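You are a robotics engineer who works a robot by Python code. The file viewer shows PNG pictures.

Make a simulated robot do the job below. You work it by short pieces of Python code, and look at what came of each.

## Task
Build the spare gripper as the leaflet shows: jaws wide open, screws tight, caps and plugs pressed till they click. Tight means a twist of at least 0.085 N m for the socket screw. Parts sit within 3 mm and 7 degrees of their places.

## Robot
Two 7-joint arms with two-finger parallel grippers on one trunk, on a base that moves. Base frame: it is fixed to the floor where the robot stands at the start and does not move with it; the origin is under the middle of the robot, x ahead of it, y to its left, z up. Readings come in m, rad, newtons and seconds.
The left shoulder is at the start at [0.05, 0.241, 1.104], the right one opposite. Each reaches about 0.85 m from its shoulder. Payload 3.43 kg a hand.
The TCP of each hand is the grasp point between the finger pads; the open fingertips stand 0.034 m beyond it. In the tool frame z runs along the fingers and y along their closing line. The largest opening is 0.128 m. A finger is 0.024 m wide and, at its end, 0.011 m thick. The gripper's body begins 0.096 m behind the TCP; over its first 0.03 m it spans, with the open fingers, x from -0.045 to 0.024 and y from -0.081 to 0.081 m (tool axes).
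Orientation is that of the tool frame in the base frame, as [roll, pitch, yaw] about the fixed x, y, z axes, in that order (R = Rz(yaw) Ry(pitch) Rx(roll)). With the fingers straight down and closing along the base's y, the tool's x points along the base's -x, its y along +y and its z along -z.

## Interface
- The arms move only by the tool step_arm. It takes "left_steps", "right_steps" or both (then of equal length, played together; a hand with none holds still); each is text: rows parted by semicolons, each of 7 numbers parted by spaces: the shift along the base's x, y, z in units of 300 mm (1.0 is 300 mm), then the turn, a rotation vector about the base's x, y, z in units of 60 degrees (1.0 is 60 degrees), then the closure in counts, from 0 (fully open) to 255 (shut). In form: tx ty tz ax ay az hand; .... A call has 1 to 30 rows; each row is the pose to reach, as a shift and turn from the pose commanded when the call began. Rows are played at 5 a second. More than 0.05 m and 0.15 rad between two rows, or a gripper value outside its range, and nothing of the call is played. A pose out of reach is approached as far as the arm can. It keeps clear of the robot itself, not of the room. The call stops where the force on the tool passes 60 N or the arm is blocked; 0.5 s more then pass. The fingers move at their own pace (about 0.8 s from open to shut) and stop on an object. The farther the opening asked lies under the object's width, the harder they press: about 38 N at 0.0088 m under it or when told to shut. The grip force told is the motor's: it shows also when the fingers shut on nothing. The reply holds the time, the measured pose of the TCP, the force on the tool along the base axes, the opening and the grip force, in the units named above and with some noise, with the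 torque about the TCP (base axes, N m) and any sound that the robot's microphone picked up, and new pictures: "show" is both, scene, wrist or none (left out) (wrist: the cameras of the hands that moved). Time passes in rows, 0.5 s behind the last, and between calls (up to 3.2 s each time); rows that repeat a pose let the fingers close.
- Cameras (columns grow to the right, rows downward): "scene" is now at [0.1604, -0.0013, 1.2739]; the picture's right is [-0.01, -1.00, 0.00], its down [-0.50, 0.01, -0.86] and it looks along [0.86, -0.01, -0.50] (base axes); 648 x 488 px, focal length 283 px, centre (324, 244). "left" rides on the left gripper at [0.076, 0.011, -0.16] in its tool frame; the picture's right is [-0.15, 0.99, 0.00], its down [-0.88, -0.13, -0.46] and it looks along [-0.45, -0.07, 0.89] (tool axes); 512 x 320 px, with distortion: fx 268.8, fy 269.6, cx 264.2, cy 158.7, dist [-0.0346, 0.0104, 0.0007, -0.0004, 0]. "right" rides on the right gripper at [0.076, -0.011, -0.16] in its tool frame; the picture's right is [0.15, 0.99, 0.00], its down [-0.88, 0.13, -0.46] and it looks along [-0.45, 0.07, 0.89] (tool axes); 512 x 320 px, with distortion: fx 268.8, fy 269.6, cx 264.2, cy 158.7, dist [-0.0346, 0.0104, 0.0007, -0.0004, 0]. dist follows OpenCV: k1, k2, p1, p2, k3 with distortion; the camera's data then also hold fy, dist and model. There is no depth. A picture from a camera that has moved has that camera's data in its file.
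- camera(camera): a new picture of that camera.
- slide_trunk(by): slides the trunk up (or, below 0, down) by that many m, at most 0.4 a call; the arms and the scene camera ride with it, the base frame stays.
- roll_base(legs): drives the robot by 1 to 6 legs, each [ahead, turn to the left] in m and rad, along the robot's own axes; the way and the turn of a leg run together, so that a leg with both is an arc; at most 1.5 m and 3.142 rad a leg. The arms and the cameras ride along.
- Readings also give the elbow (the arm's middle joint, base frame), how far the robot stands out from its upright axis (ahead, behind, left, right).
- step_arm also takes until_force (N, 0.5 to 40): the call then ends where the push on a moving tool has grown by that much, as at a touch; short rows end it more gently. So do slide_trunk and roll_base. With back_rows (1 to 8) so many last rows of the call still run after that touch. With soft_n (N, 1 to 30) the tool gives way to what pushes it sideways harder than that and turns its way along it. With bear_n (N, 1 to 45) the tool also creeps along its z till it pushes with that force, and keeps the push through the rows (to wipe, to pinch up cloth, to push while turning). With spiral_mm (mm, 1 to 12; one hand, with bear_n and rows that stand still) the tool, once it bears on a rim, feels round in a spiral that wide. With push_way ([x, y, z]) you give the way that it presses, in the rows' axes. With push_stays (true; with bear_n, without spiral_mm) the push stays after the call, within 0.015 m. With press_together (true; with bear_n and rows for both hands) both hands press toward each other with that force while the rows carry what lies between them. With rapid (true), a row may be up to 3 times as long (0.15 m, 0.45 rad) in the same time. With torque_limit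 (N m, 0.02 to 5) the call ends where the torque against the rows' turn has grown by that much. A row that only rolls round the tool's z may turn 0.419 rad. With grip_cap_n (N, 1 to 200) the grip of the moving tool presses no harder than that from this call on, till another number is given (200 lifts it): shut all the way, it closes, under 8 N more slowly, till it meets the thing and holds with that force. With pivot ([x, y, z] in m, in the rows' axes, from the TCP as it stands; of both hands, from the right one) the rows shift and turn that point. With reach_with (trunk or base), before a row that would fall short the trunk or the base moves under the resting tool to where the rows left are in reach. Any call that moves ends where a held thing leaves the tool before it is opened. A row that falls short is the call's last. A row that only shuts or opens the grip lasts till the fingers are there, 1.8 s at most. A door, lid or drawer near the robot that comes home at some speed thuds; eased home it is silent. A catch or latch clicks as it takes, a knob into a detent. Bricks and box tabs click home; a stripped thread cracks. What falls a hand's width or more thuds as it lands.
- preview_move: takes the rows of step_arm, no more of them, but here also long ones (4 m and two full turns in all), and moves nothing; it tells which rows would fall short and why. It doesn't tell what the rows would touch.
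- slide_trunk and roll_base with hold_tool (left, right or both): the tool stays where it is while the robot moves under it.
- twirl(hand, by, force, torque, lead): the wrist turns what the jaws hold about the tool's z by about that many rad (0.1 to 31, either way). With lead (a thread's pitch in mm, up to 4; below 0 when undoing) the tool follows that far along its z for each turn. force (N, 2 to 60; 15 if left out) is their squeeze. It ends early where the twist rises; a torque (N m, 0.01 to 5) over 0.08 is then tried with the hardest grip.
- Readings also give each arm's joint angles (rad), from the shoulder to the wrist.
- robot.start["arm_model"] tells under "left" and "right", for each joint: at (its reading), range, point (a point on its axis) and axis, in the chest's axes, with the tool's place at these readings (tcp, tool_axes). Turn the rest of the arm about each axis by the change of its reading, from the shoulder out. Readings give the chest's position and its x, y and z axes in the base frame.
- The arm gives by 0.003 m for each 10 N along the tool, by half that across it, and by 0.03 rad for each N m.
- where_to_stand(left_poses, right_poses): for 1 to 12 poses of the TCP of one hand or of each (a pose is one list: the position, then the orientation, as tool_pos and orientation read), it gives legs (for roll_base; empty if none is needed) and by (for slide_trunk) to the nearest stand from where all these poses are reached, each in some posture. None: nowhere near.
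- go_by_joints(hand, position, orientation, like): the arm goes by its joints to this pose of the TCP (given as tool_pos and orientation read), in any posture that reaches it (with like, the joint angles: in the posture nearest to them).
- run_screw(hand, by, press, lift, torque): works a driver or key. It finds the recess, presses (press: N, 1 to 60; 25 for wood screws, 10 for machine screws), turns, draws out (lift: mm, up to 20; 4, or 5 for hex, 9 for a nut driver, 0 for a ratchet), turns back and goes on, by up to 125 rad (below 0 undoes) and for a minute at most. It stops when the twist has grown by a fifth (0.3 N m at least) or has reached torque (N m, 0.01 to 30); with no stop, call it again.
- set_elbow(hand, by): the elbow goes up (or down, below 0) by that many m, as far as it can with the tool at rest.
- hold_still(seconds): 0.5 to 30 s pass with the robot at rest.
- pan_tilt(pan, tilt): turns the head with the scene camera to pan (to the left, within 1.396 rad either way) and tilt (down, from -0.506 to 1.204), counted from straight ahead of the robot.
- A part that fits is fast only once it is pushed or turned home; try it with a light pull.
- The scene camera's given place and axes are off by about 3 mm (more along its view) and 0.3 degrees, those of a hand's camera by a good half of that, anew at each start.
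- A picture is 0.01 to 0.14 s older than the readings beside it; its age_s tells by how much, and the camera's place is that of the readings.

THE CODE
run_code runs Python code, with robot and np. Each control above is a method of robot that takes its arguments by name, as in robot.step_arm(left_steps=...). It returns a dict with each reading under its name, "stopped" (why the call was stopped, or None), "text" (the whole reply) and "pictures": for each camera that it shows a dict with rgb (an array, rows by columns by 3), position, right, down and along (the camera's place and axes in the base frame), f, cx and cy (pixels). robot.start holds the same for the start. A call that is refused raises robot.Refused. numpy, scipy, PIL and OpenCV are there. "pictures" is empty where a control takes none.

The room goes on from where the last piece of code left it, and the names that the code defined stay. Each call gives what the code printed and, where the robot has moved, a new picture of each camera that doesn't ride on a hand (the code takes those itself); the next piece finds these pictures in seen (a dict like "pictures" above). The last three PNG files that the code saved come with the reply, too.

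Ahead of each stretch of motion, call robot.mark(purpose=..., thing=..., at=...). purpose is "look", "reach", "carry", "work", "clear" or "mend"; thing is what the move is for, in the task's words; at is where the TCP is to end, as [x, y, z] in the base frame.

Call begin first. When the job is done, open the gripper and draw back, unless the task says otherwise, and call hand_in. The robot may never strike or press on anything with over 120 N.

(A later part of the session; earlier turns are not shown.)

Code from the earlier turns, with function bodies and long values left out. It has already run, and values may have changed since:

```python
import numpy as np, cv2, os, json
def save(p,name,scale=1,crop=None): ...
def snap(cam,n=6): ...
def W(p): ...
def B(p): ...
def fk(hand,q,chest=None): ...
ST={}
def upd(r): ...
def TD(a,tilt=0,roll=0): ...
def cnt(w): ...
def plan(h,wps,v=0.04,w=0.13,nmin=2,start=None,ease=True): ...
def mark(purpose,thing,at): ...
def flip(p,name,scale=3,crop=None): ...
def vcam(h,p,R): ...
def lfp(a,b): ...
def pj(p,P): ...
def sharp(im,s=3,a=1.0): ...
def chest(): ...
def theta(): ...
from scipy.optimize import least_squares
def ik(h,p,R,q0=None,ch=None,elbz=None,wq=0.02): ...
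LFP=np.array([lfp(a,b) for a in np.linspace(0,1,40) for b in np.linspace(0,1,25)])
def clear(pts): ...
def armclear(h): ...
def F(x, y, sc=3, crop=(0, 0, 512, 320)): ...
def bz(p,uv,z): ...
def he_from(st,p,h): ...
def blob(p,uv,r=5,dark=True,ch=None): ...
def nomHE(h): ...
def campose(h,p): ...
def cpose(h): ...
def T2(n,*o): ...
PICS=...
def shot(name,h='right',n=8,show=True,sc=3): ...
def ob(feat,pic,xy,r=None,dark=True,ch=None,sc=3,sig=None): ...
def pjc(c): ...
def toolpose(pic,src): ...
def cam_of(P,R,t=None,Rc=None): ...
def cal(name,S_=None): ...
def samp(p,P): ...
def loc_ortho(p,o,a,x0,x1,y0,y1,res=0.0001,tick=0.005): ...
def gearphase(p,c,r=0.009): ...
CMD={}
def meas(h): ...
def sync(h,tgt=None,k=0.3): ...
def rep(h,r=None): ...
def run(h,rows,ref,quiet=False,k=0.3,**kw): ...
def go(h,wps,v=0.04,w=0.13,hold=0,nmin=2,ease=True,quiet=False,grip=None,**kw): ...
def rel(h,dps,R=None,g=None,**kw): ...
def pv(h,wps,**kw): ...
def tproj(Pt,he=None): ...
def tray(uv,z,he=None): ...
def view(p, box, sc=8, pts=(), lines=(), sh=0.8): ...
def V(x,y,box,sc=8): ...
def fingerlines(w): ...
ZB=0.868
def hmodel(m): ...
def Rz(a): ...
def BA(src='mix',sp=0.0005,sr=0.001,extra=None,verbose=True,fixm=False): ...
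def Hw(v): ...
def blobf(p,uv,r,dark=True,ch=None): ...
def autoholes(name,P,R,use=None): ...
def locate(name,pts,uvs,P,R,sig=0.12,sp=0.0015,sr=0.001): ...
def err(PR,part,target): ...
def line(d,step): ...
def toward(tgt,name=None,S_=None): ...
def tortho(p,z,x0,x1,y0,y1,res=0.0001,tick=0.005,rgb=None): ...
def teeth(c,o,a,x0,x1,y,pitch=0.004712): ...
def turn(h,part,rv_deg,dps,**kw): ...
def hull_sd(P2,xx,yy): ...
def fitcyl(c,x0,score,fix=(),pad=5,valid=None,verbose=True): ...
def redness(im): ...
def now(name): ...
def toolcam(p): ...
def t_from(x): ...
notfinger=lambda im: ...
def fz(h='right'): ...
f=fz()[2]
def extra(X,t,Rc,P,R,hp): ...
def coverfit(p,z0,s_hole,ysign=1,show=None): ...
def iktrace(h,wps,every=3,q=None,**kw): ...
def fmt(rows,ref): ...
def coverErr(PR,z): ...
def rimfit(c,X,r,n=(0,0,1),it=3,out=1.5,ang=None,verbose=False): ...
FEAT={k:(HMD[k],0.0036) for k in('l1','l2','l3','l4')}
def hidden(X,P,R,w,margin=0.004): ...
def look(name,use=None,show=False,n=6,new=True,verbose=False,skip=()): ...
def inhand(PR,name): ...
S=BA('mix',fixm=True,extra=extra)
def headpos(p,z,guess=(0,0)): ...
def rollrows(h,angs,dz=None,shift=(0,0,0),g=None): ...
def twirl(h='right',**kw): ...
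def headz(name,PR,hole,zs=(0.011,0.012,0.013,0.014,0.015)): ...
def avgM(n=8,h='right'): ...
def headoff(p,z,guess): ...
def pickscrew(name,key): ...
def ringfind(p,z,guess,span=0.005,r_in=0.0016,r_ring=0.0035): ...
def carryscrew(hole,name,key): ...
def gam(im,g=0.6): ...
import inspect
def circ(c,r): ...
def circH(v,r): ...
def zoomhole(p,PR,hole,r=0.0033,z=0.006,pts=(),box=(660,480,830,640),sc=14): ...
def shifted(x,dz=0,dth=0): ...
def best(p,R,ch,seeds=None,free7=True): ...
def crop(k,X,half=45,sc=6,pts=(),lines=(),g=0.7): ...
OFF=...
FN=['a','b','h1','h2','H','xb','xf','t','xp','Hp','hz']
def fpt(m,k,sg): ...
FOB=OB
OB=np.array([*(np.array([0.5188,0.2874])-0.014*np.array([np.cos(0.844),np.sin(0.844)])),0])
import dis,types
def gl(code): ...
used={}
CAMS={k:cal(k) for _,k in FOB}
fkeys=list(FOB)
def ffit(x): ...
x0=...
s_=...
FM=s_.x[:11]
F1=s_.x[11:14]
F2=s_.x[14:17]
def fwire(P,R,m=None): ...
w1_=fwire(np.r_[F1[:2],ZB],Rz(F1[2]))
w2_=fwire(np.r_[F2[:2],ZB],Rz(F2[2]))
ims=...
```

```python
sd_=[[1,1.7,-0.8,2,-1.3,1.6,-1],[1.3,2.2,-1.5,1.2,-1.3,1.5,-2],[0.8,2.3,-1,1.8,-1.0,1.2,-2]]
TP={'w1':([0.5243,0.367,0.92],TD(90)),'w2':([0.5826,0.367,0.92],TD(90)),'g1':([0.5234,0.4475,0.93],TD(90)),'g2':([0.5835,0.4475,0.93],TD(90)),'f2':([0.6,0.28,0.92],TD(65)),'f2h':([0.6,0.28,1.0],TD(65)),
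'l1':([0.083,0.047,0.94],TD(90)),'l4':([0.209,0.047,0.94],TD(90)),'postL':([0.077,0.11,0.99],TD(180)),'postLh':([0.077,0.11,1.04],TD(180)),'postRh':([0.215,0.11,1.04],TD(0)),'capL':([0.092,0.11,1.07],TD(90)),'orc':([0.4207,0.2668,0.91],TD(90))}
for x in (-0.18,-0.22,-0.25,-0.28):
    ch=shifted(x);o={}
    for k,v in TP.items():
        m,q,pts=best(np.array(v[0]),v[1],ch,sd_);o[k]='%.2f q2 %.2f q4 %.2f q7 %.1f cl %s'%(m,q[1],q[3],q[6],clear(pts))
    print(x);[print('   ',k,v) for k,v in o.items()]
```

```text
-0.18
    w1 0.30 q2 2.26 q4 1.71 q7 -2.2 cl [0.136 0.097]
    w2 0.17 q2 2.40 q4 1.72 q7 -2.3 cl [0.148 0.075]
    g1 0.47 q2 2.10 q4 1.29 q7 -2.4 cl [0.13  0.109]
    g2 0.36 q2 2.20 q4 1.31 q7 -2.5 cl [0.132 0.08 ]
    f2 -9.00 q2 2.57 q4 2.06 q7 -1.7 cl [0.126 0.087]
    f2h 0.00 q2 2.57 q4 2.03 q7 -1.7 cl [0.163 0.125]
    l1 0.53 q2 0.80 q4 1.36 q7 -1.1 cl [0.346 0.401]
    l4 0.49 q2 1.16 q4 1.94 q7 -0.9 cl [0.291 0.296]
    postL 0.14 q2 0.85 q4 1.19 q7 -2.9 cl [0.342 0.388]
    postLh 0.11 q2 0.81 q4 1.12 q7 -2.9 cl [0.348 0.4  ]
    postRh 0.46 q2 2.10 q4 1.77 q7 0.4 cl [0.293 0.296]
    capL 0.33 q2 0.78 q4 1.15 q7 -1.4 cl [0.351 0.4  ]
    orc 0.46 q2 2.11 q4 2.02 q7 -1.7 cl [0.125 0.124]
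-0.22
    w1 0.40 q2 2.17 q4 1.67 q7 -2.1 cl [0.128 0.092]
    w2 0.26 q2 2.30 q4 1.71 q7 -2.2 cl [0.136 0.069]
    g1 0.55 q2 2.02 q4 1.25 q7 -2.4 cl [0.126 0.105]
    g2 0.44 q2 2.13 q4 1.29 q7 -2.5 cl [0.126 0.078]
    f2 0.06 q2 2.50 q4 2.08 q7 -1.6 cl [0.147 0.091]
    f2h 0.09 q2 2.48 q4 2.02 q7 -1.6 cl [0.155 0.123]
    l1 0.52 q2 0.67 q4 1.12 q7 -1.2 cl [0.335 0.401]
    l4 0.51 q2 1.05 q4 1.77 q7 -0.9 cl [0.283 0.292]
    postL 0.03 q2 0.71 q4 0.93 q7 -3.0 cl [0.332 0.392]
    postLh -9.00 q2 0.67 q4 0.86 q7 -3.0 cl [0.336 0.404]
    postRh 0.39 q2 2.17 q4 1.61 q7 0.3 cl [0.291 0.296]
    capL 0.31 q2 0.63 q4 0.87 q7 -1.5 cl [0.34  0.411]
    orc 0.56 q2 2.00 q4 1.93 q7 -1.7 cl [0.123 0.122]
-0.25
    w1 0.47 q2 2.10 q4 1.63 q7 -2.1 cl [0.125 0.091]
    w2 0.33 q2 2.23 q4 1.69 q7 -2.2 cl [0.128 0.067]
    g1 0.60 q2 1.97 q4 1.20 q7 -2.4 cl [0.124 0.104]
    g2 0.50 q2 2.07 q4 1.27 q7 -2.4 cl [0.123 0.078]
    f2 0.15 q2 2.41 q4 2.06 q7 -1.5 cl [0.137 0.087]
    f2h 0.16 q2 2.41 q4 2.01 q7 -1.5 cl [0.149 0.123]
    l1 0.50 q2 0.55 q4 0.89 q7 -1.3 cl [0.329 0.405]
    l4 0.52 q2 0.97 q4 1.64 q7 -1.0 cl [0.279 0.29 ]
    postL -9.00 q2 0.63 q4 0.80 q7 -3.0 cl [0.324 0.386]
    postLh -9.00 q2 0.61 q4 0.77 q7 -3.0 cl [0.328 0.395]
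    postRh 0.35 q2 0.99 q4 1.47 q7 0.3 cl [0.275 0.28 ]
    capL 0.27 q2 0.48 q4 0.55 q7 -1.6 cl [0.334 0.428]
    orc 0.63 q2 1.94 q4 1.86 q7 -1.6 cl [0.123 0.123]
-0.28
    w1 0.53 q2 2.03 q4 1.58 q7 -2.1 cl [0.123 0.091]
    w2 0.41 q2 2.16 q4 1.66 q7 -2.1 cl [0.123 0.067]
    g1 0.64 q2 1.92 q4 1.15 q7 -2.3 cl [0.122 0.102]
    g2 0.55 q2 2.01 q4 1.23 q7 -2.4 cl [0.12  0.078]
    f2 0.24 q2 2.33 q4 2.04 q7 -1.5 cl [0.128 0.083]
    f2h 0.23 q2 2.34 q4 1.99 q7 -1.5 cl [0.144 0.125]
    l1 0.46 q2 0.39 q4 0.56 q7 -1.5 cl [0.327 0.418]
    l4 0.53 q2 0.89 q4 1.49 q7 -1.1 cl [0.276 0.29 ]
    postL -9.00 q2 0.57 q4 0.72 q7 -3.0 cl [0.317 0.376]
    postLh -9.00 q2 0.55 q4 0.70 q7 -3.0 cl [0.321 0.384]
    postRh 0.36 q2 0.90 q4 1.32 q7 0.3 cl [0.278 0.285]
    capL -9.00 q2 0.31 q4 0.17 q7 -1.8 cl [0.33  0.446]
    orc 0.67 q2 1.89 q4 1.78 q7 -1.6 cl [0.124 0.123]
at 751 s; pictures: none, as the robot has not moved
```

```python
TP['postL']=([0.077,0.11,0.99],TD(0));TP['postLh']=([0.077,0.11,1.04],TD(0))
for x,dz in ((-0.18,0.07),(-0.21,0.07),(-0.24,0.07)):
    ch=shifted(x,dz);o={}
    for k,v in TP.items():
        m,q,pts=best(np.array(v[0]),v[1],ch,sd_);o[k]='%.2f q %s cl %s elbow %s'%(m,np.round(q,2),clear(pts),np.round(pts[3],2))
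    print(x,dz);[print('   ',k,v) for k,v in o.items()]
rng=np.random.default_rng(0)
sdH=[[0.3,0.5,0,1.8,0,1.5,0],[0.3,0.5,0,1.8,0,-1.5,0],[1,1.5,-0.5,2,-2,1.5,0],[1,1.5,-0.5,2,1,1.5,0],[1,1.5,-0.5,2,1,-1.5,0],[0.5,2,1,2,-2,1.5,0],[0.5,2,1,2,2,1.5,0],[0.5,2,1,2,2,-1.5,0],[1,0.2,-1,2,2,1.5,0]]
ch=shifted(-0.21,0.07)
for tilt in (90,70,55,45):
  for s in (0.077,0.215):
    for roll in (0,180):
        R=TD(90,tilt,roll);p=np.array([s,0.088,0.945])-R[:,2]*0.03
        m,q,pts=best(p,R,ch,sdH);print(tilt,s,roll,'%.2f'%m,np.round(q,2),'elbow',np.round(pts[3],2),'wrist',np.round(pts[5],2))
```

```text
-0.18 0.07
    w1 0.36 q [ 0.95  2.2  -1.58  1.7  -1.23  1.03 -2.23] cl [0.213 0.154] elbow [0.72 0.19 1.31]
    w2 0.26 q [ 0.74  2.3  -1.66  1.71 -1.    0.84 -2.47] cl [0.258 0.14 ] elbow [0.71 0.18 1.35]
    g1 0.53 q [ 1.17  2.04 -1.6   1.29 -1.28  1.25 -2.43] cl [0.159 0.135] elbow [0.7  0.22 1.25]
    g2 0.41 q [ 1.26  2.16 -1.69  1.3  -1.3   1.26 -2.54] cl [0.164 0.11 ] elbow [0.73 0.2  1.25]
    f2 0.13 q [ 0.2   2.44 -1.65  2.07 -0.41  0.39 -2.44] cl [0.342 0.136] elbow [0.63 0.15 1.43]
    f2h -9.00 q [ 1.83  2.57 -1.47  2.06 -1.65  1.9  -1.72] cl [0.163 0.125] elbow [0.82 0.11 1.14]
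    l1 0.61 q [ 1.68  0.82 -1.85  1.37 -1.45  1.39 -1.1 ] cl [0.372 0.413] elbow [0.36 0.16 1.23]
    l4 0.57 q [ 1.71  1.17 -1.84  1.94 -1.57  1.42 -0.86] cl [0.306 0.309] elbow [0.45 0.23 1.22]
    postL 0.54 q [ 1.81  0.86 -1.91  1.23 -1.37  1.47  0.28] cl [0.37  0.404] elbow [0.37 0.17 1.25]
    postLh 0.47 q [ 1.94  0.84 -1.98  1.21 -1.3   1.54  0.26] cl [0.375 0.413] elbow [0.37 0.17 1.28]
    postRh 0.52 q [-0.54  2.05  0.49  1.85 -1.2   1.38  0.43] cl [0.32  0.325] elbow [0.49 0.22 1.33]
    capL 0.43 q [ 2.04  0.86 -2.02  1.26 -1.26  1.58 -1.29] cl [0.374 0.406] elbow [0.39 0.17 1.3 ]
    orc 0.52 q [ 1.07  2.04 -1.48  2.   -1.51  1.15 -1.68] cl [0.172 0.168] elbow [0.69 0.22 1.27]
-0.21 0.07
    w1 0.43 q [ 1.03  2.14 -1.55  1.67 -1.31  1.11 -2.15] cl [0.188 0.137] elbow [0.74 0.2  1.28]
    w2 0.31 q [ 0.82  2.25 -1.6   1.7  -1.11  0.93 -2.34] cl [0.237 0.129] elbow [0.75 0.18 1.33]
    g1 0.59 q [ 1.11  1.97 -1.54  1.26 -1.27  1.25 -2.39] cl [0.154 0.13 ] elbow [0.71 0.23 1.25]
    g2 0.47 q [ 1.23  2.09 -1.65  1.29 -1.29  1.26 -2.48] cl [0.158 0.106] elbow [0.74 0.21 1.25]
    f2 0.14 q [ 0.35  2.42 -1.57  2.07 -0.8   0.49 -2.02] cl [0.322 0.136] elbow [0.69 0.15 1.41]
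    f2h 0.04 q [ 1.59  2.52 -1.47  2.08 -1.53  1.67 -1.64] cl [0.182 0.136] elbow [0.85 0.12 1.21]
    l1 0.61 q [ 1.67  0.72 -1.85  1.19 -1.42  1.4  -1.18] cl [0.364 0.412] elbow [0.36 0.14 1.22]
    l4 0.60 q [ 1.71  1.09 -1.85  1.82 -1.55  1.41 -0.91] cl [0.302 0.306] elbow [0.46 0.21 1.22]
    postL 0.53 q [ 1.78  0.75 -1.91  1.04 -1.34  1.48  0.19] cl [0.364 0.408] elbow [0.37 0.15 1.25]
    postLh 0.46 q [ 1.9   0.73 -1.98  1.01 -1.27  1.55  0.17] cl [0.37  0.418] elbow [0.38 0.14 1.28]
    postRh 0.44 q [-0.65  2.12  0.57  1.73 -1.16  1.35  0.38] cl [0.321 0.33 ] elbow [0.5  0.2  1.33]
    capL 0.42 q [ 1.99  0.76 -2.02  1.08 -1.24  1.58 -1.37] cl [0.368 0.411] elbow [0.39 0.15 1.3 ]
    orc 0.58 q [ 0.99  1.95 -1.39  1.94 -1.5   1.16 -1.64] cl [0.163 0.16 ] elbow [0.69 0.23 1.26]
-0.24 0.07
    w1 0.51 q [ 1.04  2.06 -1.51  1.64 -1.34  1.16 -2.09] cl [0.172 0.126] elbow [0.75 0.21 1.27]
    w2 0.37 q [ 0.96  2.2  -1.58  1.68 -1.24  1.04 -2.23] cl [0.206 0.114] elbow [0.78 0.19 1.3 ]
    g1 0.65 q [ 1.01  1.9  -1.45  1.22 -1.25  1.25 -2.35] cl [0.149 0.127] elbow [0.71 0.23 1.25]
    g2 0.54 q [ 1.18  2.03 -1.6   1.27 -1.28  1.26 -2.44] cl [0.152 0.104] elbow [0.76 0.22 1.25]
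    f2 0.19 q [ 0.75  2.37 -1.57  2.06 -1.25  0.8  -1.64] cl [0.272 0.127] elbow [0.78 0.16 1.36]
    f2h 0.12 q [ 1.5   2.44 -1.46  2.07 -1.49  1.6  -1.56] cl [0.175 0.136] elbow [0.86 0.14 1.22]
    l1 0.60 q [ 1.64  0.61 -1.85  0.98 -1.39  1.41 -1.28] cl [0.359 0.414] elbow [0.37 0.11 1.22]
    l4 0.61 q [ 1.71  1.01 -1.85  1.69 -1.52  1.4  -0.97] cl [0.298 0.304] elbow [0.46 0.2  1.23]
    postL 0.51 q [ 1.73  0.62 -1.91  0.79 -1.3   1.49  0.08] cl [0.361 0.417] elbow [0.38 0.12 1.24]
    postLh 0.44 q [ 1.84  0.59 -1.97  0.75 -1.24  1.57  0.06] cl [0.366 0.429] elbow [0.38 0.11 1.27]
    postRh 0.44 q [ 2.05  1.09 -2.    1.6  -1.36  1.57  0.41] cl [0.287 0.29 ] elbow [0.5  0.21 1.27]
    capL 0.41 q [ 1.93  0.64 -2.02  0.85 -1.21  1.6  -1.48] cl [0.365 0.419] elbow [0.39 0.12 1.29]
    orc 0.65 q [ 0.84  1.87 -1.23  1.87 -1.47  1.17 -1.62] cl [0.158 0.155] elbow [0.7  0.23 1.26]
90 0.077 0 0.21 [ 0.8  -0.19 -0.21  0.59 -1.51 -1.79  1.73] elbow [ 0.36 -0.11  1.01] wrist [ 0.08 -0.18  0.94]
90 0.077 180 0.21 [ 0.8  -0.19 -0.21  0.6  -1.52 -1.79 -1.41] elbow [ 0.36 -0.11  1.01] wrist [ 0.08 -0.18  0.94]
90 0.215 0 0.23 [ 0.23 -0.17 -0.24  1.47 -1.71 -1.77  1.4 ] elbow [ 0.51 -0.12  0.91] wrist [ 0.22 -0.18  0.94]
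90 0.215 180 0.23 [ 0.23 -0.17 -0.24  1.47 -1.71 -1.77 -1.74] elbow [ 0.51 -0.12  0.91] wrist [ 0.22 -0.18  0.94]
70 0.077 0 0.21 [ 0.76 -0.19 -0.15  0.97 -1.28 -1.79  1.46] elbow [ 0.37 -0.11  1.  ] wrist [ 0.08 -0.16  1.04]
70 0.077 180 0.21 [ 0.76 -0.19 -0.15  0.97 -1.28 -1.79 -1.69] elbow [ 0.37 -0.11  1.  ] wrist [ 0.08 -0.16  1.04]
70 0.215 0 0.18 [ 0.28 -0.22 -0.19  1.7  -1.47 -1.82  1.17] elbow [ 0.49 -0.13  0.92] wrist [ 0.22 -0.16  1.04]
70 0.215 180 0.18 [ 0.28 -0.22 -0.19  1.71 -1.47 -1.82 -1.97] elbow [ 0.49 -0.13  0.92] wrist [ 0.22 -0.16  1.04]
55 0.077 0 0.26 [ 1.69  0.26 -2.22  1.13 -1.87  1.74 -0.79] elbow [0.3  0.02 1.23] wrist [ 0.08 -0.13  1.1 ]
55 0.077 180 0.26 [ 1.69  0.27 -2.22  1.13  1.27 -1.75 -0.79] elbow [0.3  0.02 1.23] wrist [ 0.08 -0.13  1.1 ]
55 0.215 0 0.20 [ 1.88  0.46 -2.34  1.83 -1.77  1.8  -0.34] elbow [0.33 0.08 1.28] wrist [ 0.21 -0.13  1.1 ]
55 0.215 180 0.20 [ 1.88  0.46 -2.34  1.83  1.37 -1.8  -0.34] elbow [0.33 0.08 1.28] wrist [ 0.22 -0.13  1.1 ]
45 0.077 0 0.33 [ 1.74  0.37 -2.16  1.19 -1.81  1.67 -0.84] elbow [0.31 0.05 1.25] wrist [ 0.08 -0.1   1.13]
45 0.077 180 0.33 [ 1.74  0.37 -2.16  1.19  1.33 -1.67 -0.83] elbow [0.31 0.05 1.25] wrist [ 0.08 -0.1   1.13]
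45 0.215 0 0.27 [ 1.92  0.61 -2.27  1.88 -1.77  1.74 -0.43] elbow [0.36 0.12 1.28] wrist [ 0.21 -0.1   1.13]
45 0.215 180 0.27 [ 1.92  0.61 -2.27  1.88  1.37 -1.74 -0.43] elbow [0.36 0.12 1.28] wrist [ 0.22 -0.1   1.13]
at 751 s; pictures: none, as the robot has not moved
```

```python
p0=CMD['right'][0]
mark('clear','socket screw 4',p0+[0,0,0.06])
r=upd(robot.slide_trunk(by=0.06));sync('right');rep('right',r)
X=S['X']['w1'];mark('reach','white plug 1',[X[0],X[1],0.92])
if not r['stopped'] and meas('right')[0][2]>1.005:
    r=upd(robot.roll_base(legs=[[-0.21,0]]));sync('right');rep('right',r);print(chest(),theta())
    p=shot('t1')
```

```text
right t 752.3 p [0.1193 0.0785 1.0243] az 18.76 z [-0.007 -0.001 -1.   ] F [-0.6 -0.4  1.3] M [ 0.01  0.03 -0.01] w 0.0168 g 0.0 q [ 0.75  1.36 -0.43  2.23 -1.5   1.92  0.41]
right t 753.8 p [0.3301 0.0672 1.025 ] az 18.66 z [-0.015 -0.002 -1.   ] F [ 0.8 -0.1  0.1] M [-0.03  0.04  0.01] w 0.0168 g 0.1 q [ 0.75  1.36 -0.43  2.23 -1.5   1.92  0.41]
(array([ 0.6367, -0.3051,  1.1965]), array([[-0.9984, -0.0577,  0.002 ],
       [ 0.0577, -0.9984, -0.0001],
       [ 0.002 ,  0.    ,  1.    ]])) 86.69502736168593
t1 cam-derived [0.33   0.0661 1.0257] az 18.63 [-0.0159 -0.0032 -0.9999]
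at 754 s; pictures: scene, t1.png
```

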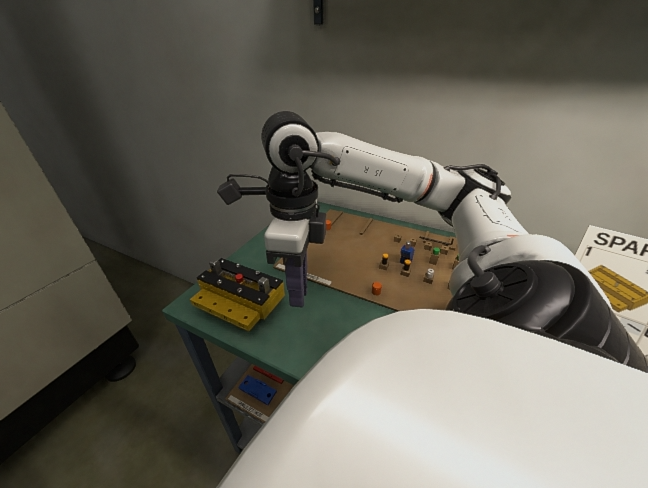

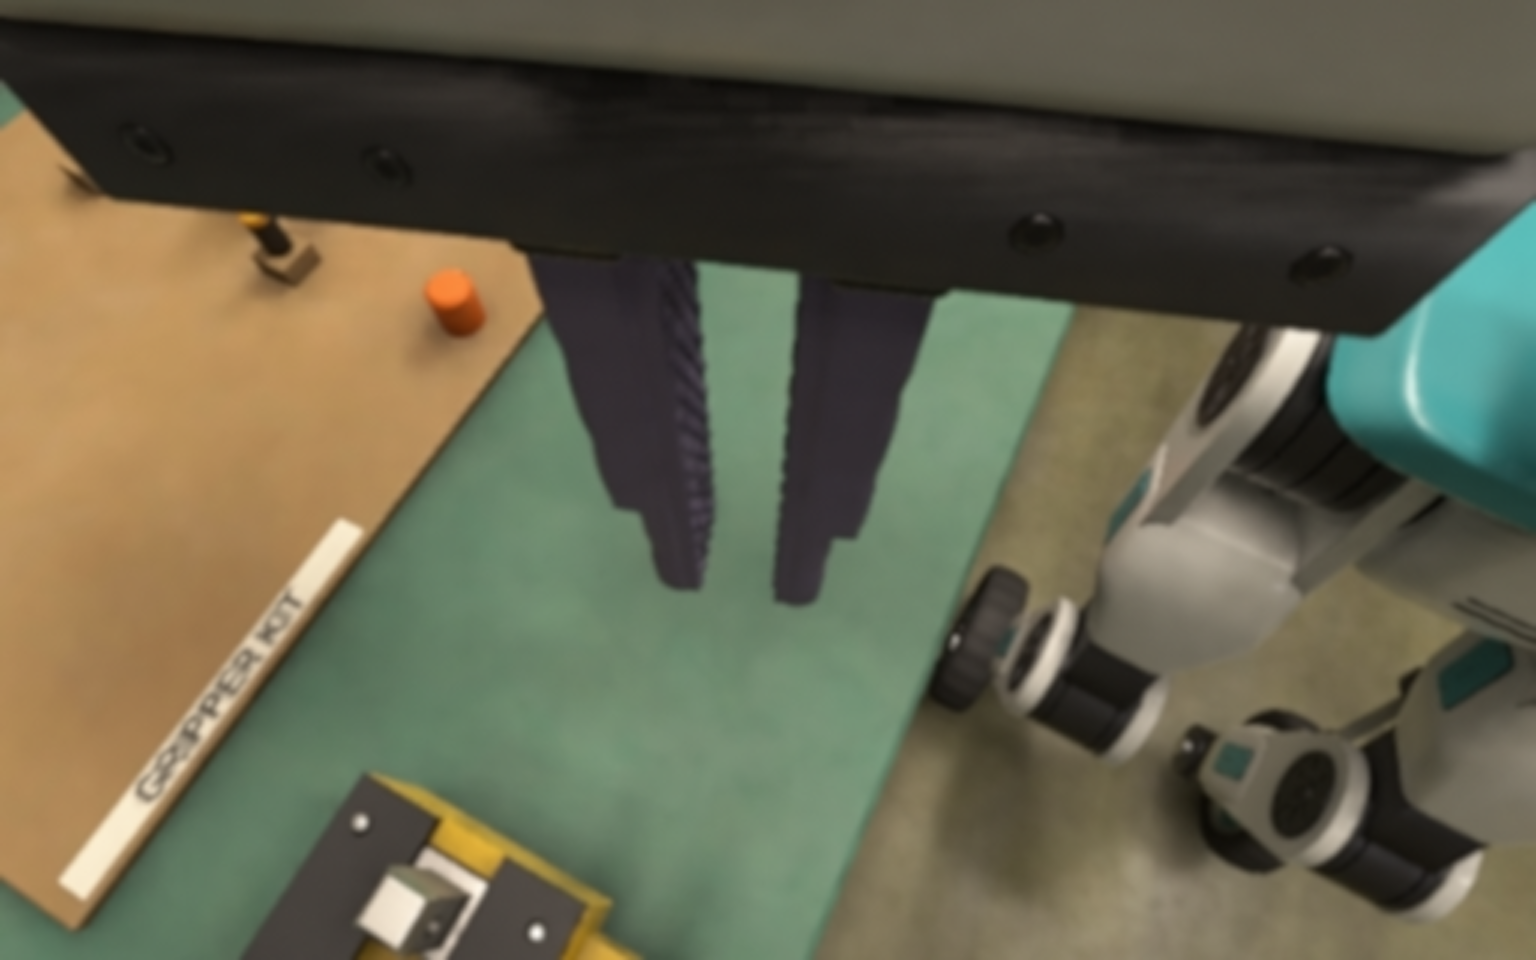

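```python
def trace(wps,q=None,every=3,start=None,**kw):
    rows,ref=plan('right',wps,start=start or CMD['right'],**kw);mn=9
    for i,(p,R,g) in enumerate(rows):
        q,e,pts=ik('right',p,R,q);cl=clear(pts);mn=min(mn,cl.min())
        if i%every==0 or i==len(rows)-1: print(i,p,np.round(q,2),round(e,4),'elbow',np.round(pts[3],3),cl)
    print('least clearance',mn);return q
X=S['X']['w1']
wps=[([0.49,0.31,1.0],TD(78)),([X[0],X[1],0.975],TD(90),cnt(0.024)),([X[0],X[1],0.955],TD(90),cnt(0.024))]
q=trace(wps+[([X[0],X[1],0.917],TD(90))],w=0.14);pv('right',wps+[([X[0],X[1],0.917],TD(90))],w=0.14)
P,R=meas('right');qe,e,pts=ik('right',P,R,elbz=1.28);print(np.round(qe,2),pts[3]);q=trace(wps+[([X[0],X[1],0.917],TD(90))],q=qe,w=0.14)
print(LFP.min(0),LFP.max(0))
```

```text
0 [0.3371 0.0772 1.025 ] [ 0.71  1.44 -0.42  2.24 -1.47  1.85  0.33] 0.0 elbow [0.572 0.247 1.171] [0.174 0.174]
3 [0.3917 0.1571 1.0213] [ 0.82  1.97 -0.78  2.22 -1.31  1.47 -0.41] 0.0 elbow [0.686 0.226 1.279] [0.18 0.18]
6 [0.4473 0.2422 1.0115] [ 0.95  2.17 -1.07  2.08 -1.29  1.38 -1.16] 0.0 elbow [0.741 0.197 1.298] [0.203 0.197]
9 [0.5022 0.33   0.9957] [ 1.03  2.22 -1.27  1.82 -1.3   1.36 -1.86] 0.0 elbow [0.761 0.188 1.29 ] [0.199 0.171]
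12 [0.5242 0.3671 0.9291] [ 1.08  2.15 -1.51  1.68 -1.33  1.2  -2.14] 0.0 elbow [0.751 0.2   1.27 ] [0.177 0.131]
13 [0.5242 0.3671 0.917 ] [ 1.08  2.14 -1.54  1.68 -1.34  1.16 -2.13] 0.0 elbow [0.748 0.203 1.267] [0.174 0.126]
least clearance 0.126
14 rows: every row is in reach
[ 2.73  1.39 -2.57  2.23 -1.35  1.58  0.37] [0.5763 0.2437 1.2503]
0 [0.3371 0.0772 1.025 ] [ 2.76  1.47 -2.56  2.24 -1.38  1.65  0.3 ] 0.0 elbow [0.587 0.247 1.23 ] [0.187 0.187]
3 [0.3917 0.1571 1.0213] [ 2.53  1.88 -2.13  2.22 -1.55  2.01 -0.34] 0.0 elbow [0.653 0.237 1.127] [0.095 0.095]
6 [0.4473 0.2422 1.0115] [ 2.17  2.06 -1.76  2.08 -1.64  2.01 -1.1 ] 0.0 elbow [0.72  0.216 1.121] [0.075 0.075]
9 [0.5022 0.33   0.9957] [ 2.09  2.15 -1.67  1.82 -1.77  1.97 -1.84] 0.0 elbow [0.748 0.2   1.118] [0.083 0.08 ]
12 [0.5242 0.3671 0.9291] [ 2.08  2.21 -1.81  1.68 -1.85  1.77 -2.15] 0.0 elbow [0.761 0.19  1.11 ] [0.086 0.065]
13 [0.5242 0.3671 0.917 ] [ 2.08  2.22 -1.85  1.68 -1.86  1.74 -2.15] 0.0 elbow [0.762 0.189 1.108] [0.086 0.063]
least clearance 0.063
[0.7044 0.0873 0.8615] [1.1467 0.3041 1.1239]
at 754 s; pictures: scene
```

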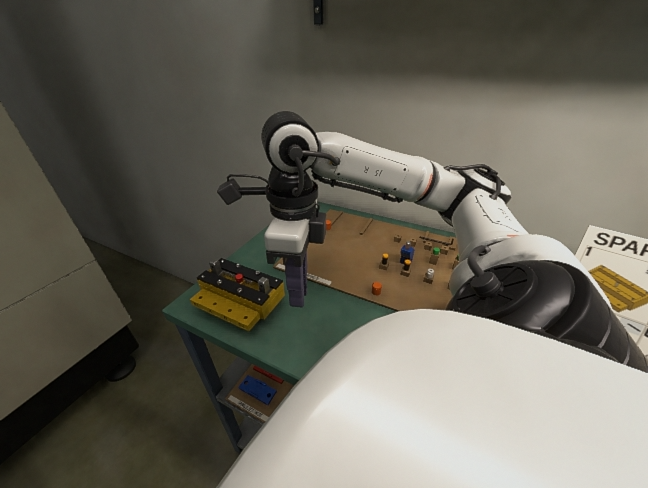

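```python
r=go('right',wps,w=0.14);print('elbow',B(ST['right_elbow']),clear(fk('right',ST['right_joint angles'],chest())[2]))
p=shot('t2')
```

```text
right t 756.9 p [0.5214 0.369  0.9543] az 89.69 z [-0.    -0.001 -1.   ] F [-0.8 -0.7 -0.2] M [0.01 0.02 0.02] w 0.0266 g 0.2 q [ 1.    2.18 -1.41  1.68 -1.27  1.23 -2.16]
elbow [0.7497 0.1943 1.2862] [0.192 0.148]
t2 cam-derived [0.5212 0.37   0.954 ] az 89.75 [ 0.0002 -0.0008 -1.    ]
at 757 s; pictures: scene, t2.png
```

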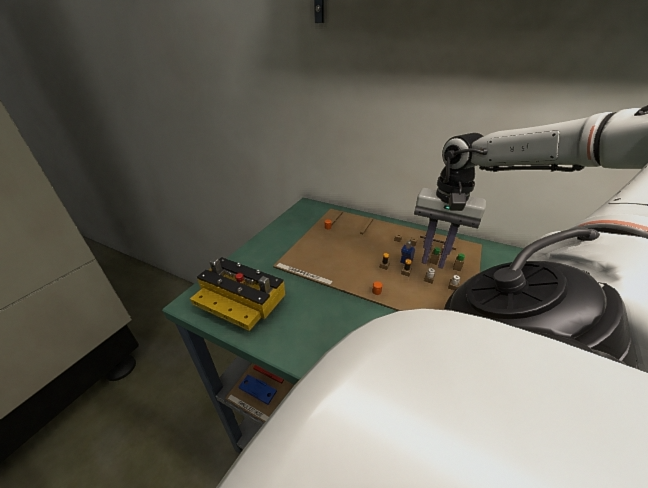

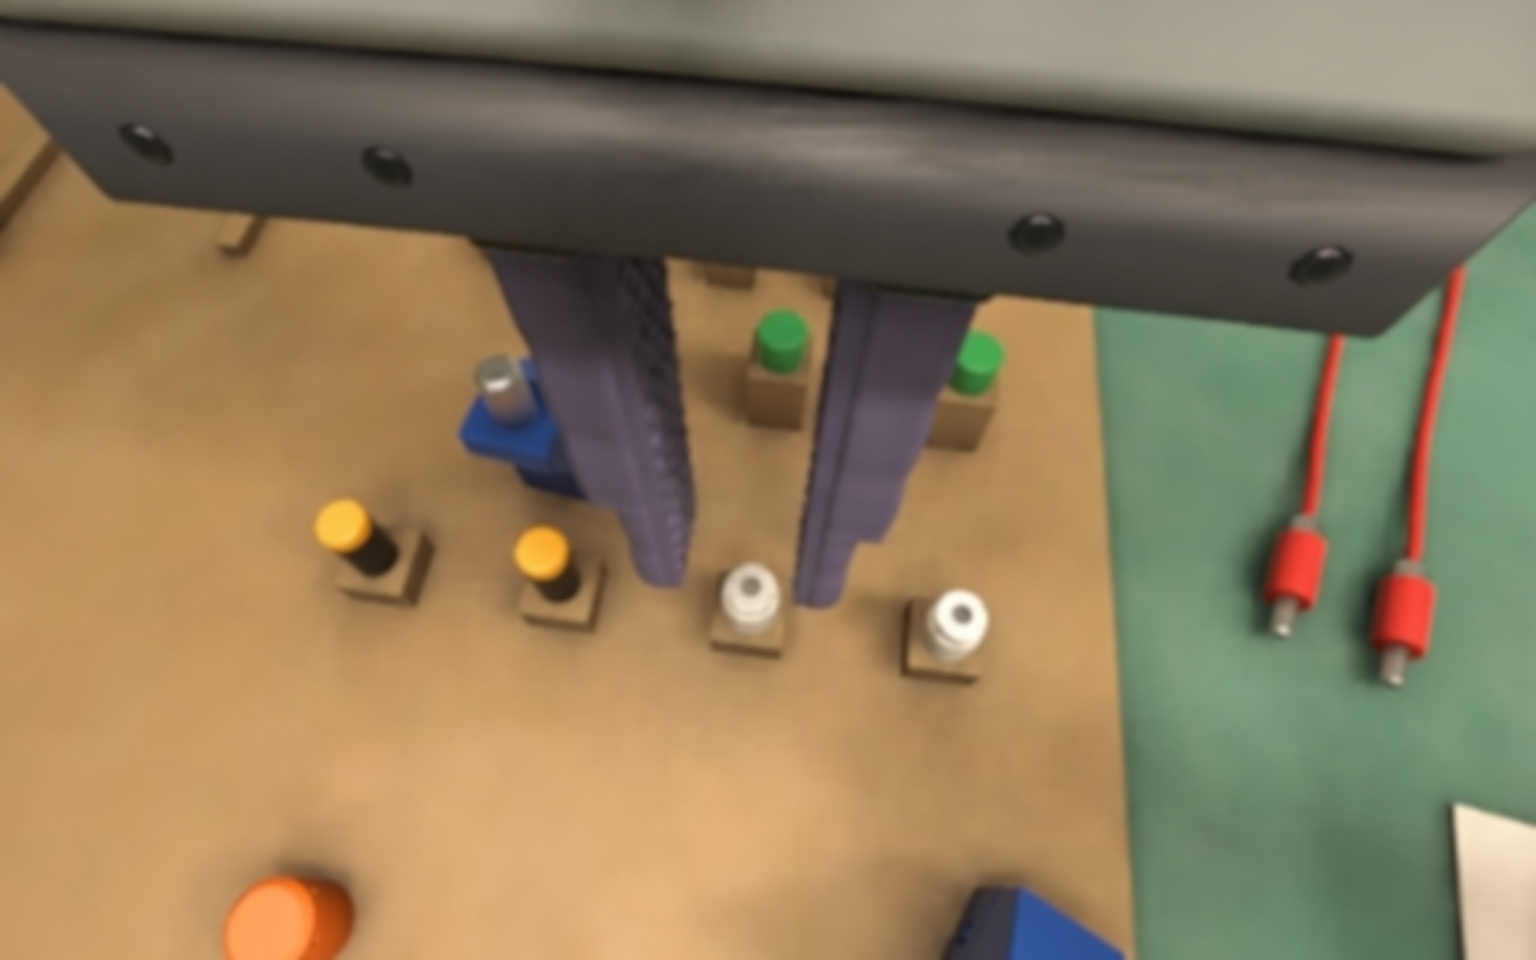

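```python
c,P,R=now('t2');print(P)
for k,r_ in (('w1',0.0022),('w2',0.0022),('o1',0.0062),('o2',0.0062),('g1',0.007),('g2',0.007)):
    Y=rimfit(c,S['X'][k],r_,verbose=True);print(k,S['X'][k],None if Y is None else np.round((Y-S['X'][k])*1e3,2))
def cyl(X,r,z0,z1): return [np.vstack([circ([X[0],X[1],z],r),circ([X[0],X[1],z],r)[:1]]) for z in (z0,z1)]
def sq(X,h,z): return [np.array([[X[0]+a*h,X[1]+b*h,z] for a,b in((-1,-1),(1,-1),(1,1),(-1,1),(-1,-1))])]
ims=[]
for nm in ('t2','s11'):
    cc=c if nm=='t2' else cal(nm)
    for k,r_,zh in (('w2',0.007,0.881),('o1',0.005,0.881),('g1',0.007,0.897)):
        X=S['X'][k];ims.append(crop(cc,X-[0,0,0.015],half=26,sc=10,lines=cyl(X,r_,zh,X[2])+sq(X,0.009,zh)+sq(X,0.009,ZB)))
save(np.vstack([np.hstack(ims[i:i+3]) for i in (0,3)]),'z1.png')
```

```text
[0.5214 0.369  0.9543]
rim [0.5236 0.3678 0.9007] r 2.49 n 48 mad 0.02
w1 [0.5242 0.3671 0.9007] [-0.59  0.69  0.  ]
rim [0.5817 0.3677 0.9007] r 2.39 n 48 mad 0.01
w2 [0.5825 0.3672 0.9007] [-0.77  0.52  0.  ]
rim [0.4068 0.3681 0.9068] r 7.07 n 43 mad 0.12
o1 [0.4084 0.3669 0.9068] [-1.57  1.17  0.  ]
rim [0.465  0.3675 0.9069] r 7.31 n 28 mad 0.06
o2 [0.4666 0.3668 0.9069] [-1.59  0.69  0.  ]
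rim [0.5223 0.4487 0.9094] r 8.20 n 34 mad 0.15
g1 [0.5232 0.4475 0.9094] [-0.99  1.17  0.  ]
g2 [0.5834 0.4475 0.9094] None
at 757 s; pictures: z1.png
```

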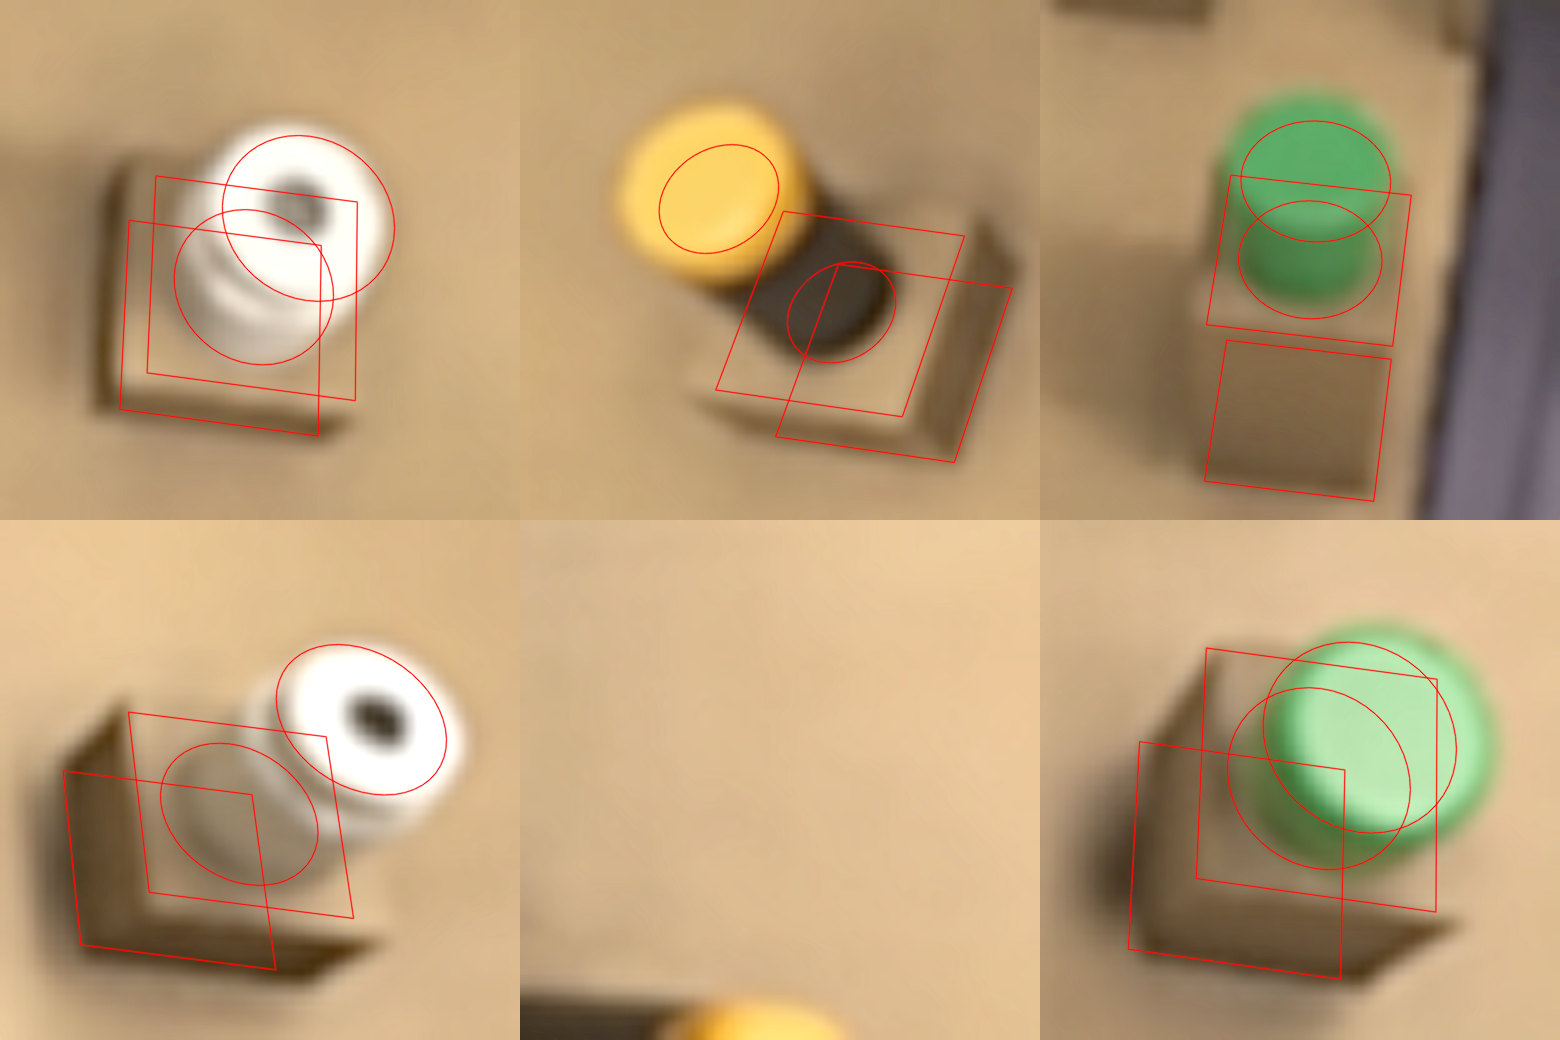

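```python
def down(d,z1,g,n=5,**kw):
    z0=CMD['right'][0][2];k=np.array([0.18,0.5,0.78,0.94,1.0]) if n==5 else np.linspace(0,1,n+1)[1:]
    return rel('right',[np.array([d[0]*min(1,2.2*t),d[1]*min(1,2.2*t),(z1-z0)*t]) for t in k],g=g,**kw)
def topin(p,z,r_,guess=(0,0)):
    Y=rimfit(toolcam(p),[-guess[1],-guess[0],-z],r_);return None if Y is None else t_from(Y)
CMD['right']=(meas('right')[0],TD(90))
r=down([0.0021,-0.0012],0.920,cnt(0.024))
p=shot('t3',show=False);zt=meas('right')[0][2]-0.9007;print(topin(p,zt,0.0024))
save(gam(view(p,(620,400,880,680),sc=10,pts=[tproj([0,0,zt]),tproj([0,0,zt+0.02])])),'z.png')
```

```text
right t 758.2 p [0.5235 0.3673 0.9206] az 89.74 z [-0.004  0.006 -1.   ] F [ 0.2  0.6 -0.6] M [ 0.   -0.04 -0.03] w 0.0239 g 0.1 q [ 1.    2.15 -1.51  1.69 -1.3   1.13 -2.15]
t3 cam-derived [0.5234 0.3674 0.9204] az 89.73 [-0.0036  0.0055 -1.    ]
[-0.0006 -0.0001  0.0199]
at 758 s; pictures: scene, z.png
```

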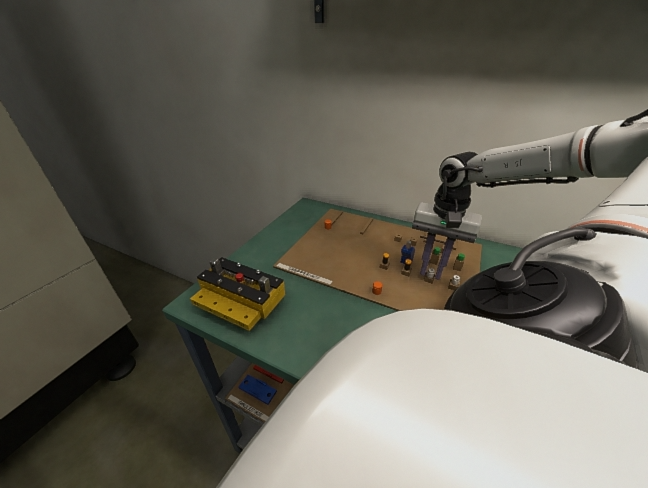

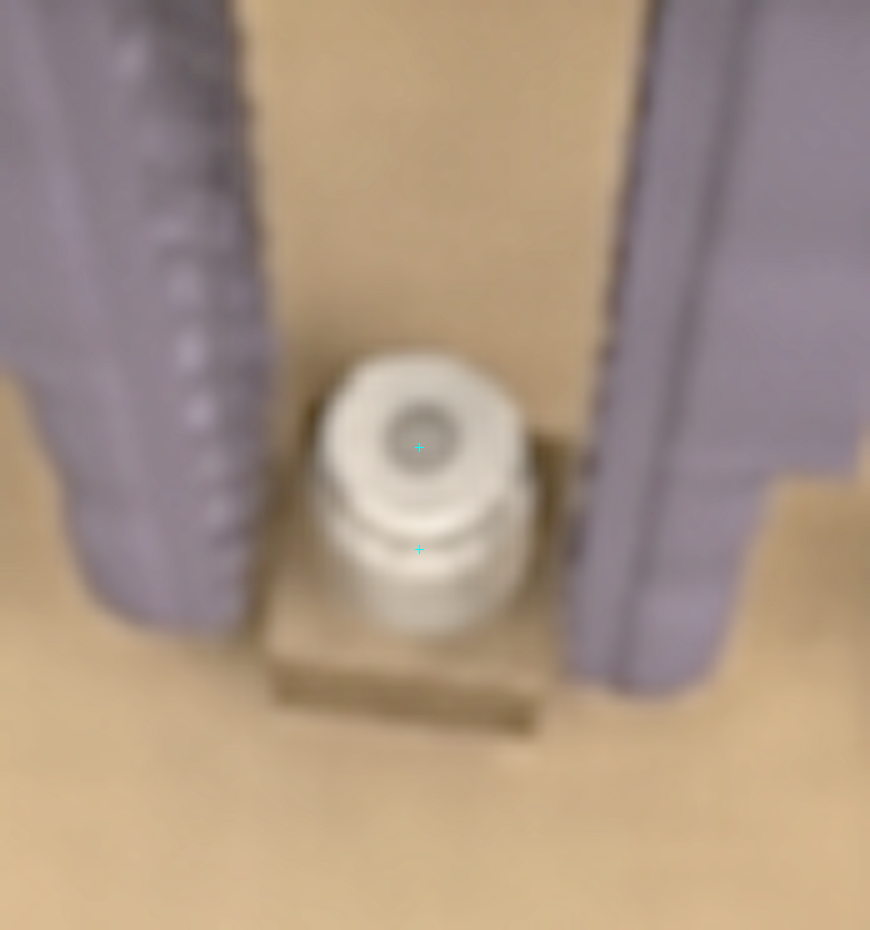

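```python
r=rel('right',[[0,0,0]],g=255)
a=shot('t4',show=False)
mark('carry','white plug 1 to the inner left hole of the ledge',Hw([-0.021,-0.063,0.016]))
r=rel('right',[[0,0,z] for z in (0.003,0.010,0.021,0.031,0.036)])
p=shot('t5',show=False);print(topin(a,0.0199,0.0024),topin(p,0.0199,0.0024))
save(np.hstack([gam(view(q,(620,400,880,680),sc=9,pts=[tproj([0,0,0.02]),tproj([0,0,0.04]),tproj([0,0,0.05])])) for q in (a,p)]),'z.png')
sc_=snap('scene',8);uv=pj(sc_,W(meas('right')[0]+[0,0,-0.04]))[0].astype(int);save(gam(sharp(cv2.resize(sc_['rgb'][uv[1]-30:uv[1]+30,uv[0]-40:uv[0]+40],None,fx=12,fy=12,interpolation=cv2.INTER_CUBIC),14,0.8)),'z1.png')
```

```text
right t 759.0 p [0.5235 0.3673 0.9205] az 89.74 z [-0.004  0.006 -1.   ] F [0.7 0.6 0.1] M [-0.02  0.02 -0.01] w 0.0145 g 38.0 q [ 1.    2.15 -1.51  1.69 -1.3   1.13 -2.15]
   >> left_mean force: [-0.07, -0.28, -0.03]
   >> right_mean force: [0.06, -0.3, -0.15]
t4 cam-derived [0.5234 0.3674 0.9203] az 89.72 [-0.0035  0.0056 -1.    ]
right t 760.3 p [0.5246 0.3655 0.9568] az 89.86 z [-0.003  0.007 -1.   ] F [ 0.8  0.3 -0.3] M [ 0.01  0.06 -0.04] w 0.0145 g 38.7 q [ 1.02  2.2  -1.42  1.7  -1.28  1.23 -2.15]
t5 cam-derived [0.524  0.365  0.9574] az 89.85 [-0.0016  0.0061 -1.    ]
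[-0.0007  0.0001  0.0199] [-0.0007  0.0001  0.0199]
at 760 s; pictures: scene, z.png, z1.png
```

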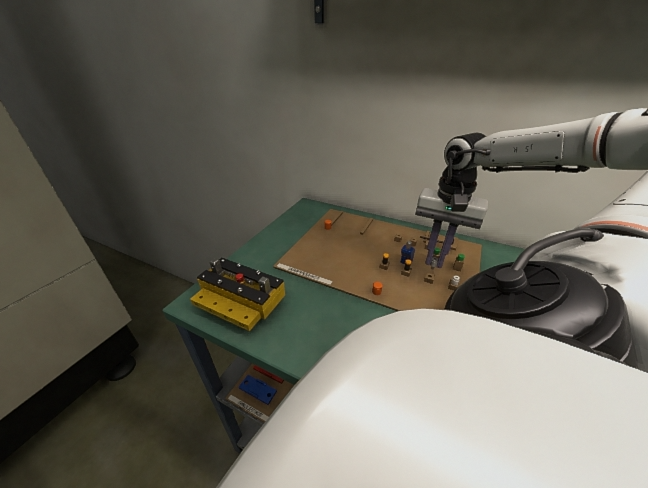

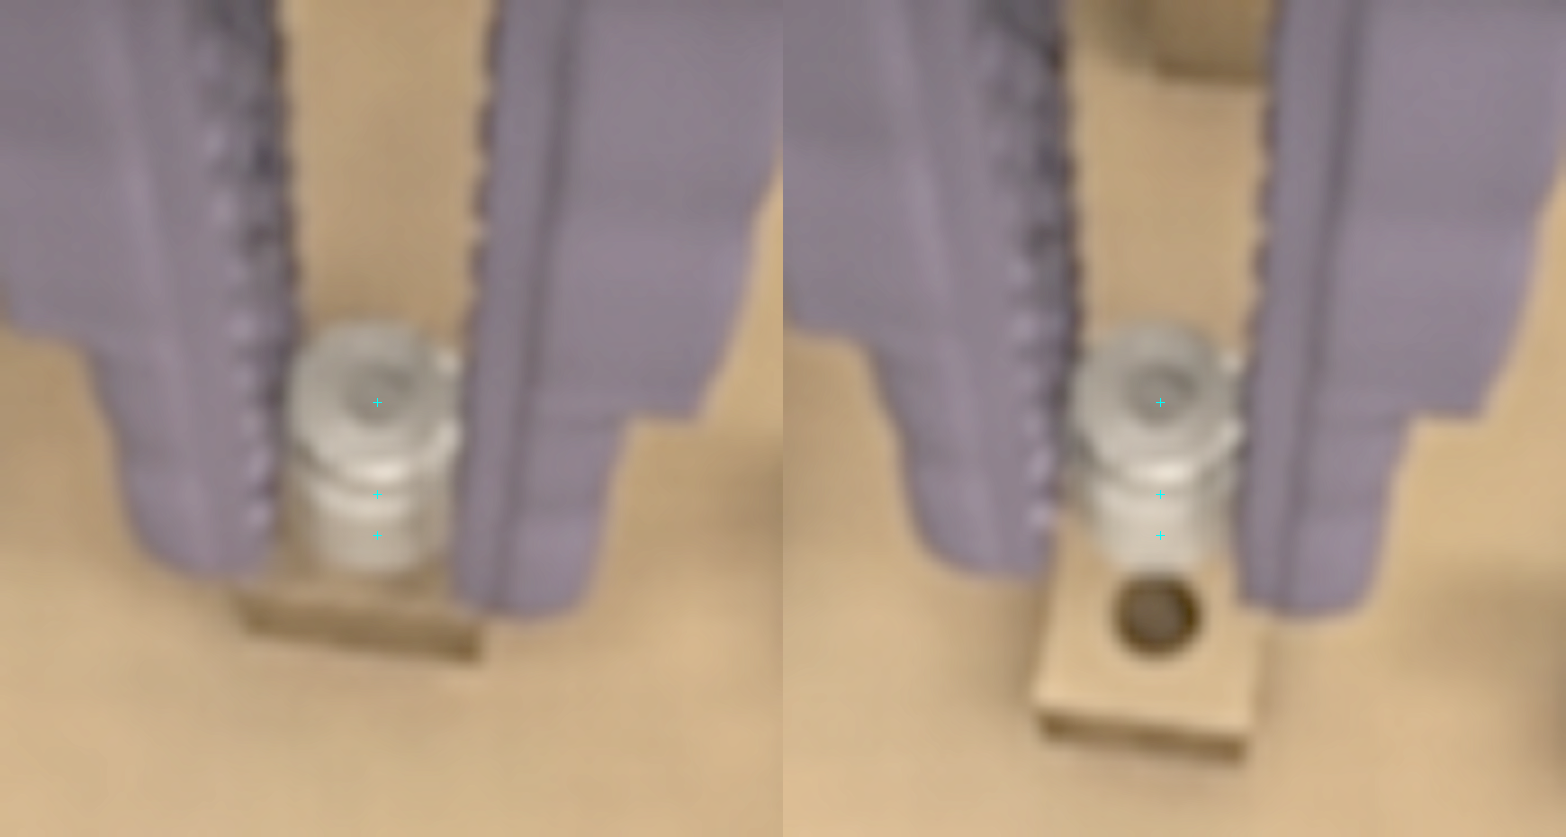

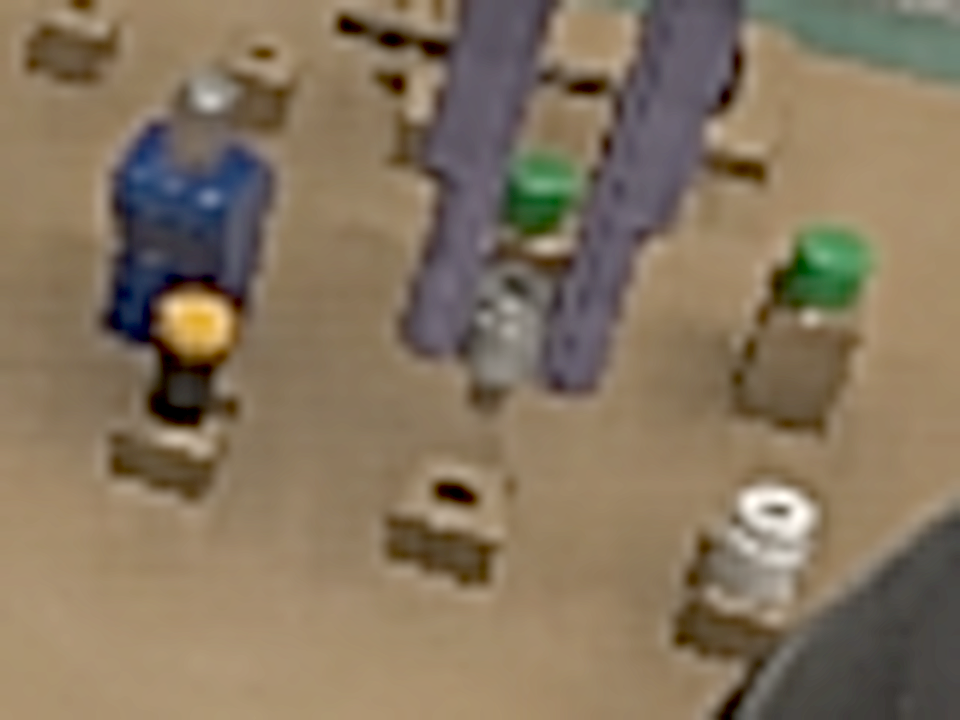

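```python
partP=np.array([-0.0005,0.0001,0.050])
def carryplug(key,name,part,via):
    v=FEAT[key][0];Rg=TD(90);tgt=Hw(v+[0,0,0.007])-Rg@part
    wps=[(q,Rg) for q in via]+[(tgt+[0.004,0.001,0.034],Rg),(tgt+[0,0,0.009],Rg),(tgt,Rg)]
    go('right',wps,w=0.14,hold=1)
    PR=look(name,skip=(key,));e=err(PR,part,v)
    save(zoomhole(PICS[name][0],PR,v,r=0.0037,z=v[2],pts=[part,part-[0,0,0.03]],box=(640,440,850,680),sc=10),'z.png');return PR,e
PR,e=carryplug('l2','t6',partP,[[0.485,0.325,1.0],[0.30,0.15,1.022],[0.19,0.068,1.016]])
flip(t6,'t6.png',3)
```

```text
right t 764.3 p [0.1257 0.0445 0.9575] az 90.19 z [ 0.     0.002 -1.   ] F [-0.6  0.1  0.1] M [ 0.02  0.01 -0.01] w 0.0145 g 37.5 q [ 1.32  0.84 -1.2   1.44 -1.76  1.73 -1.08]
t6 ['l1', 'l3', 'l4'] corr mm [-0.11  0.08  0.42  0.01 -0.14  0.38] res [0.05 0.04 0.01] TCP in housing mm [-20.75 -65.32  33.6 ] z [ 0.0002  0.0018 -1.    ]
   to go mm [-0.16  1.74 -7.6 ]
at 764 s; pictures: scene, z.png, t6.png
```

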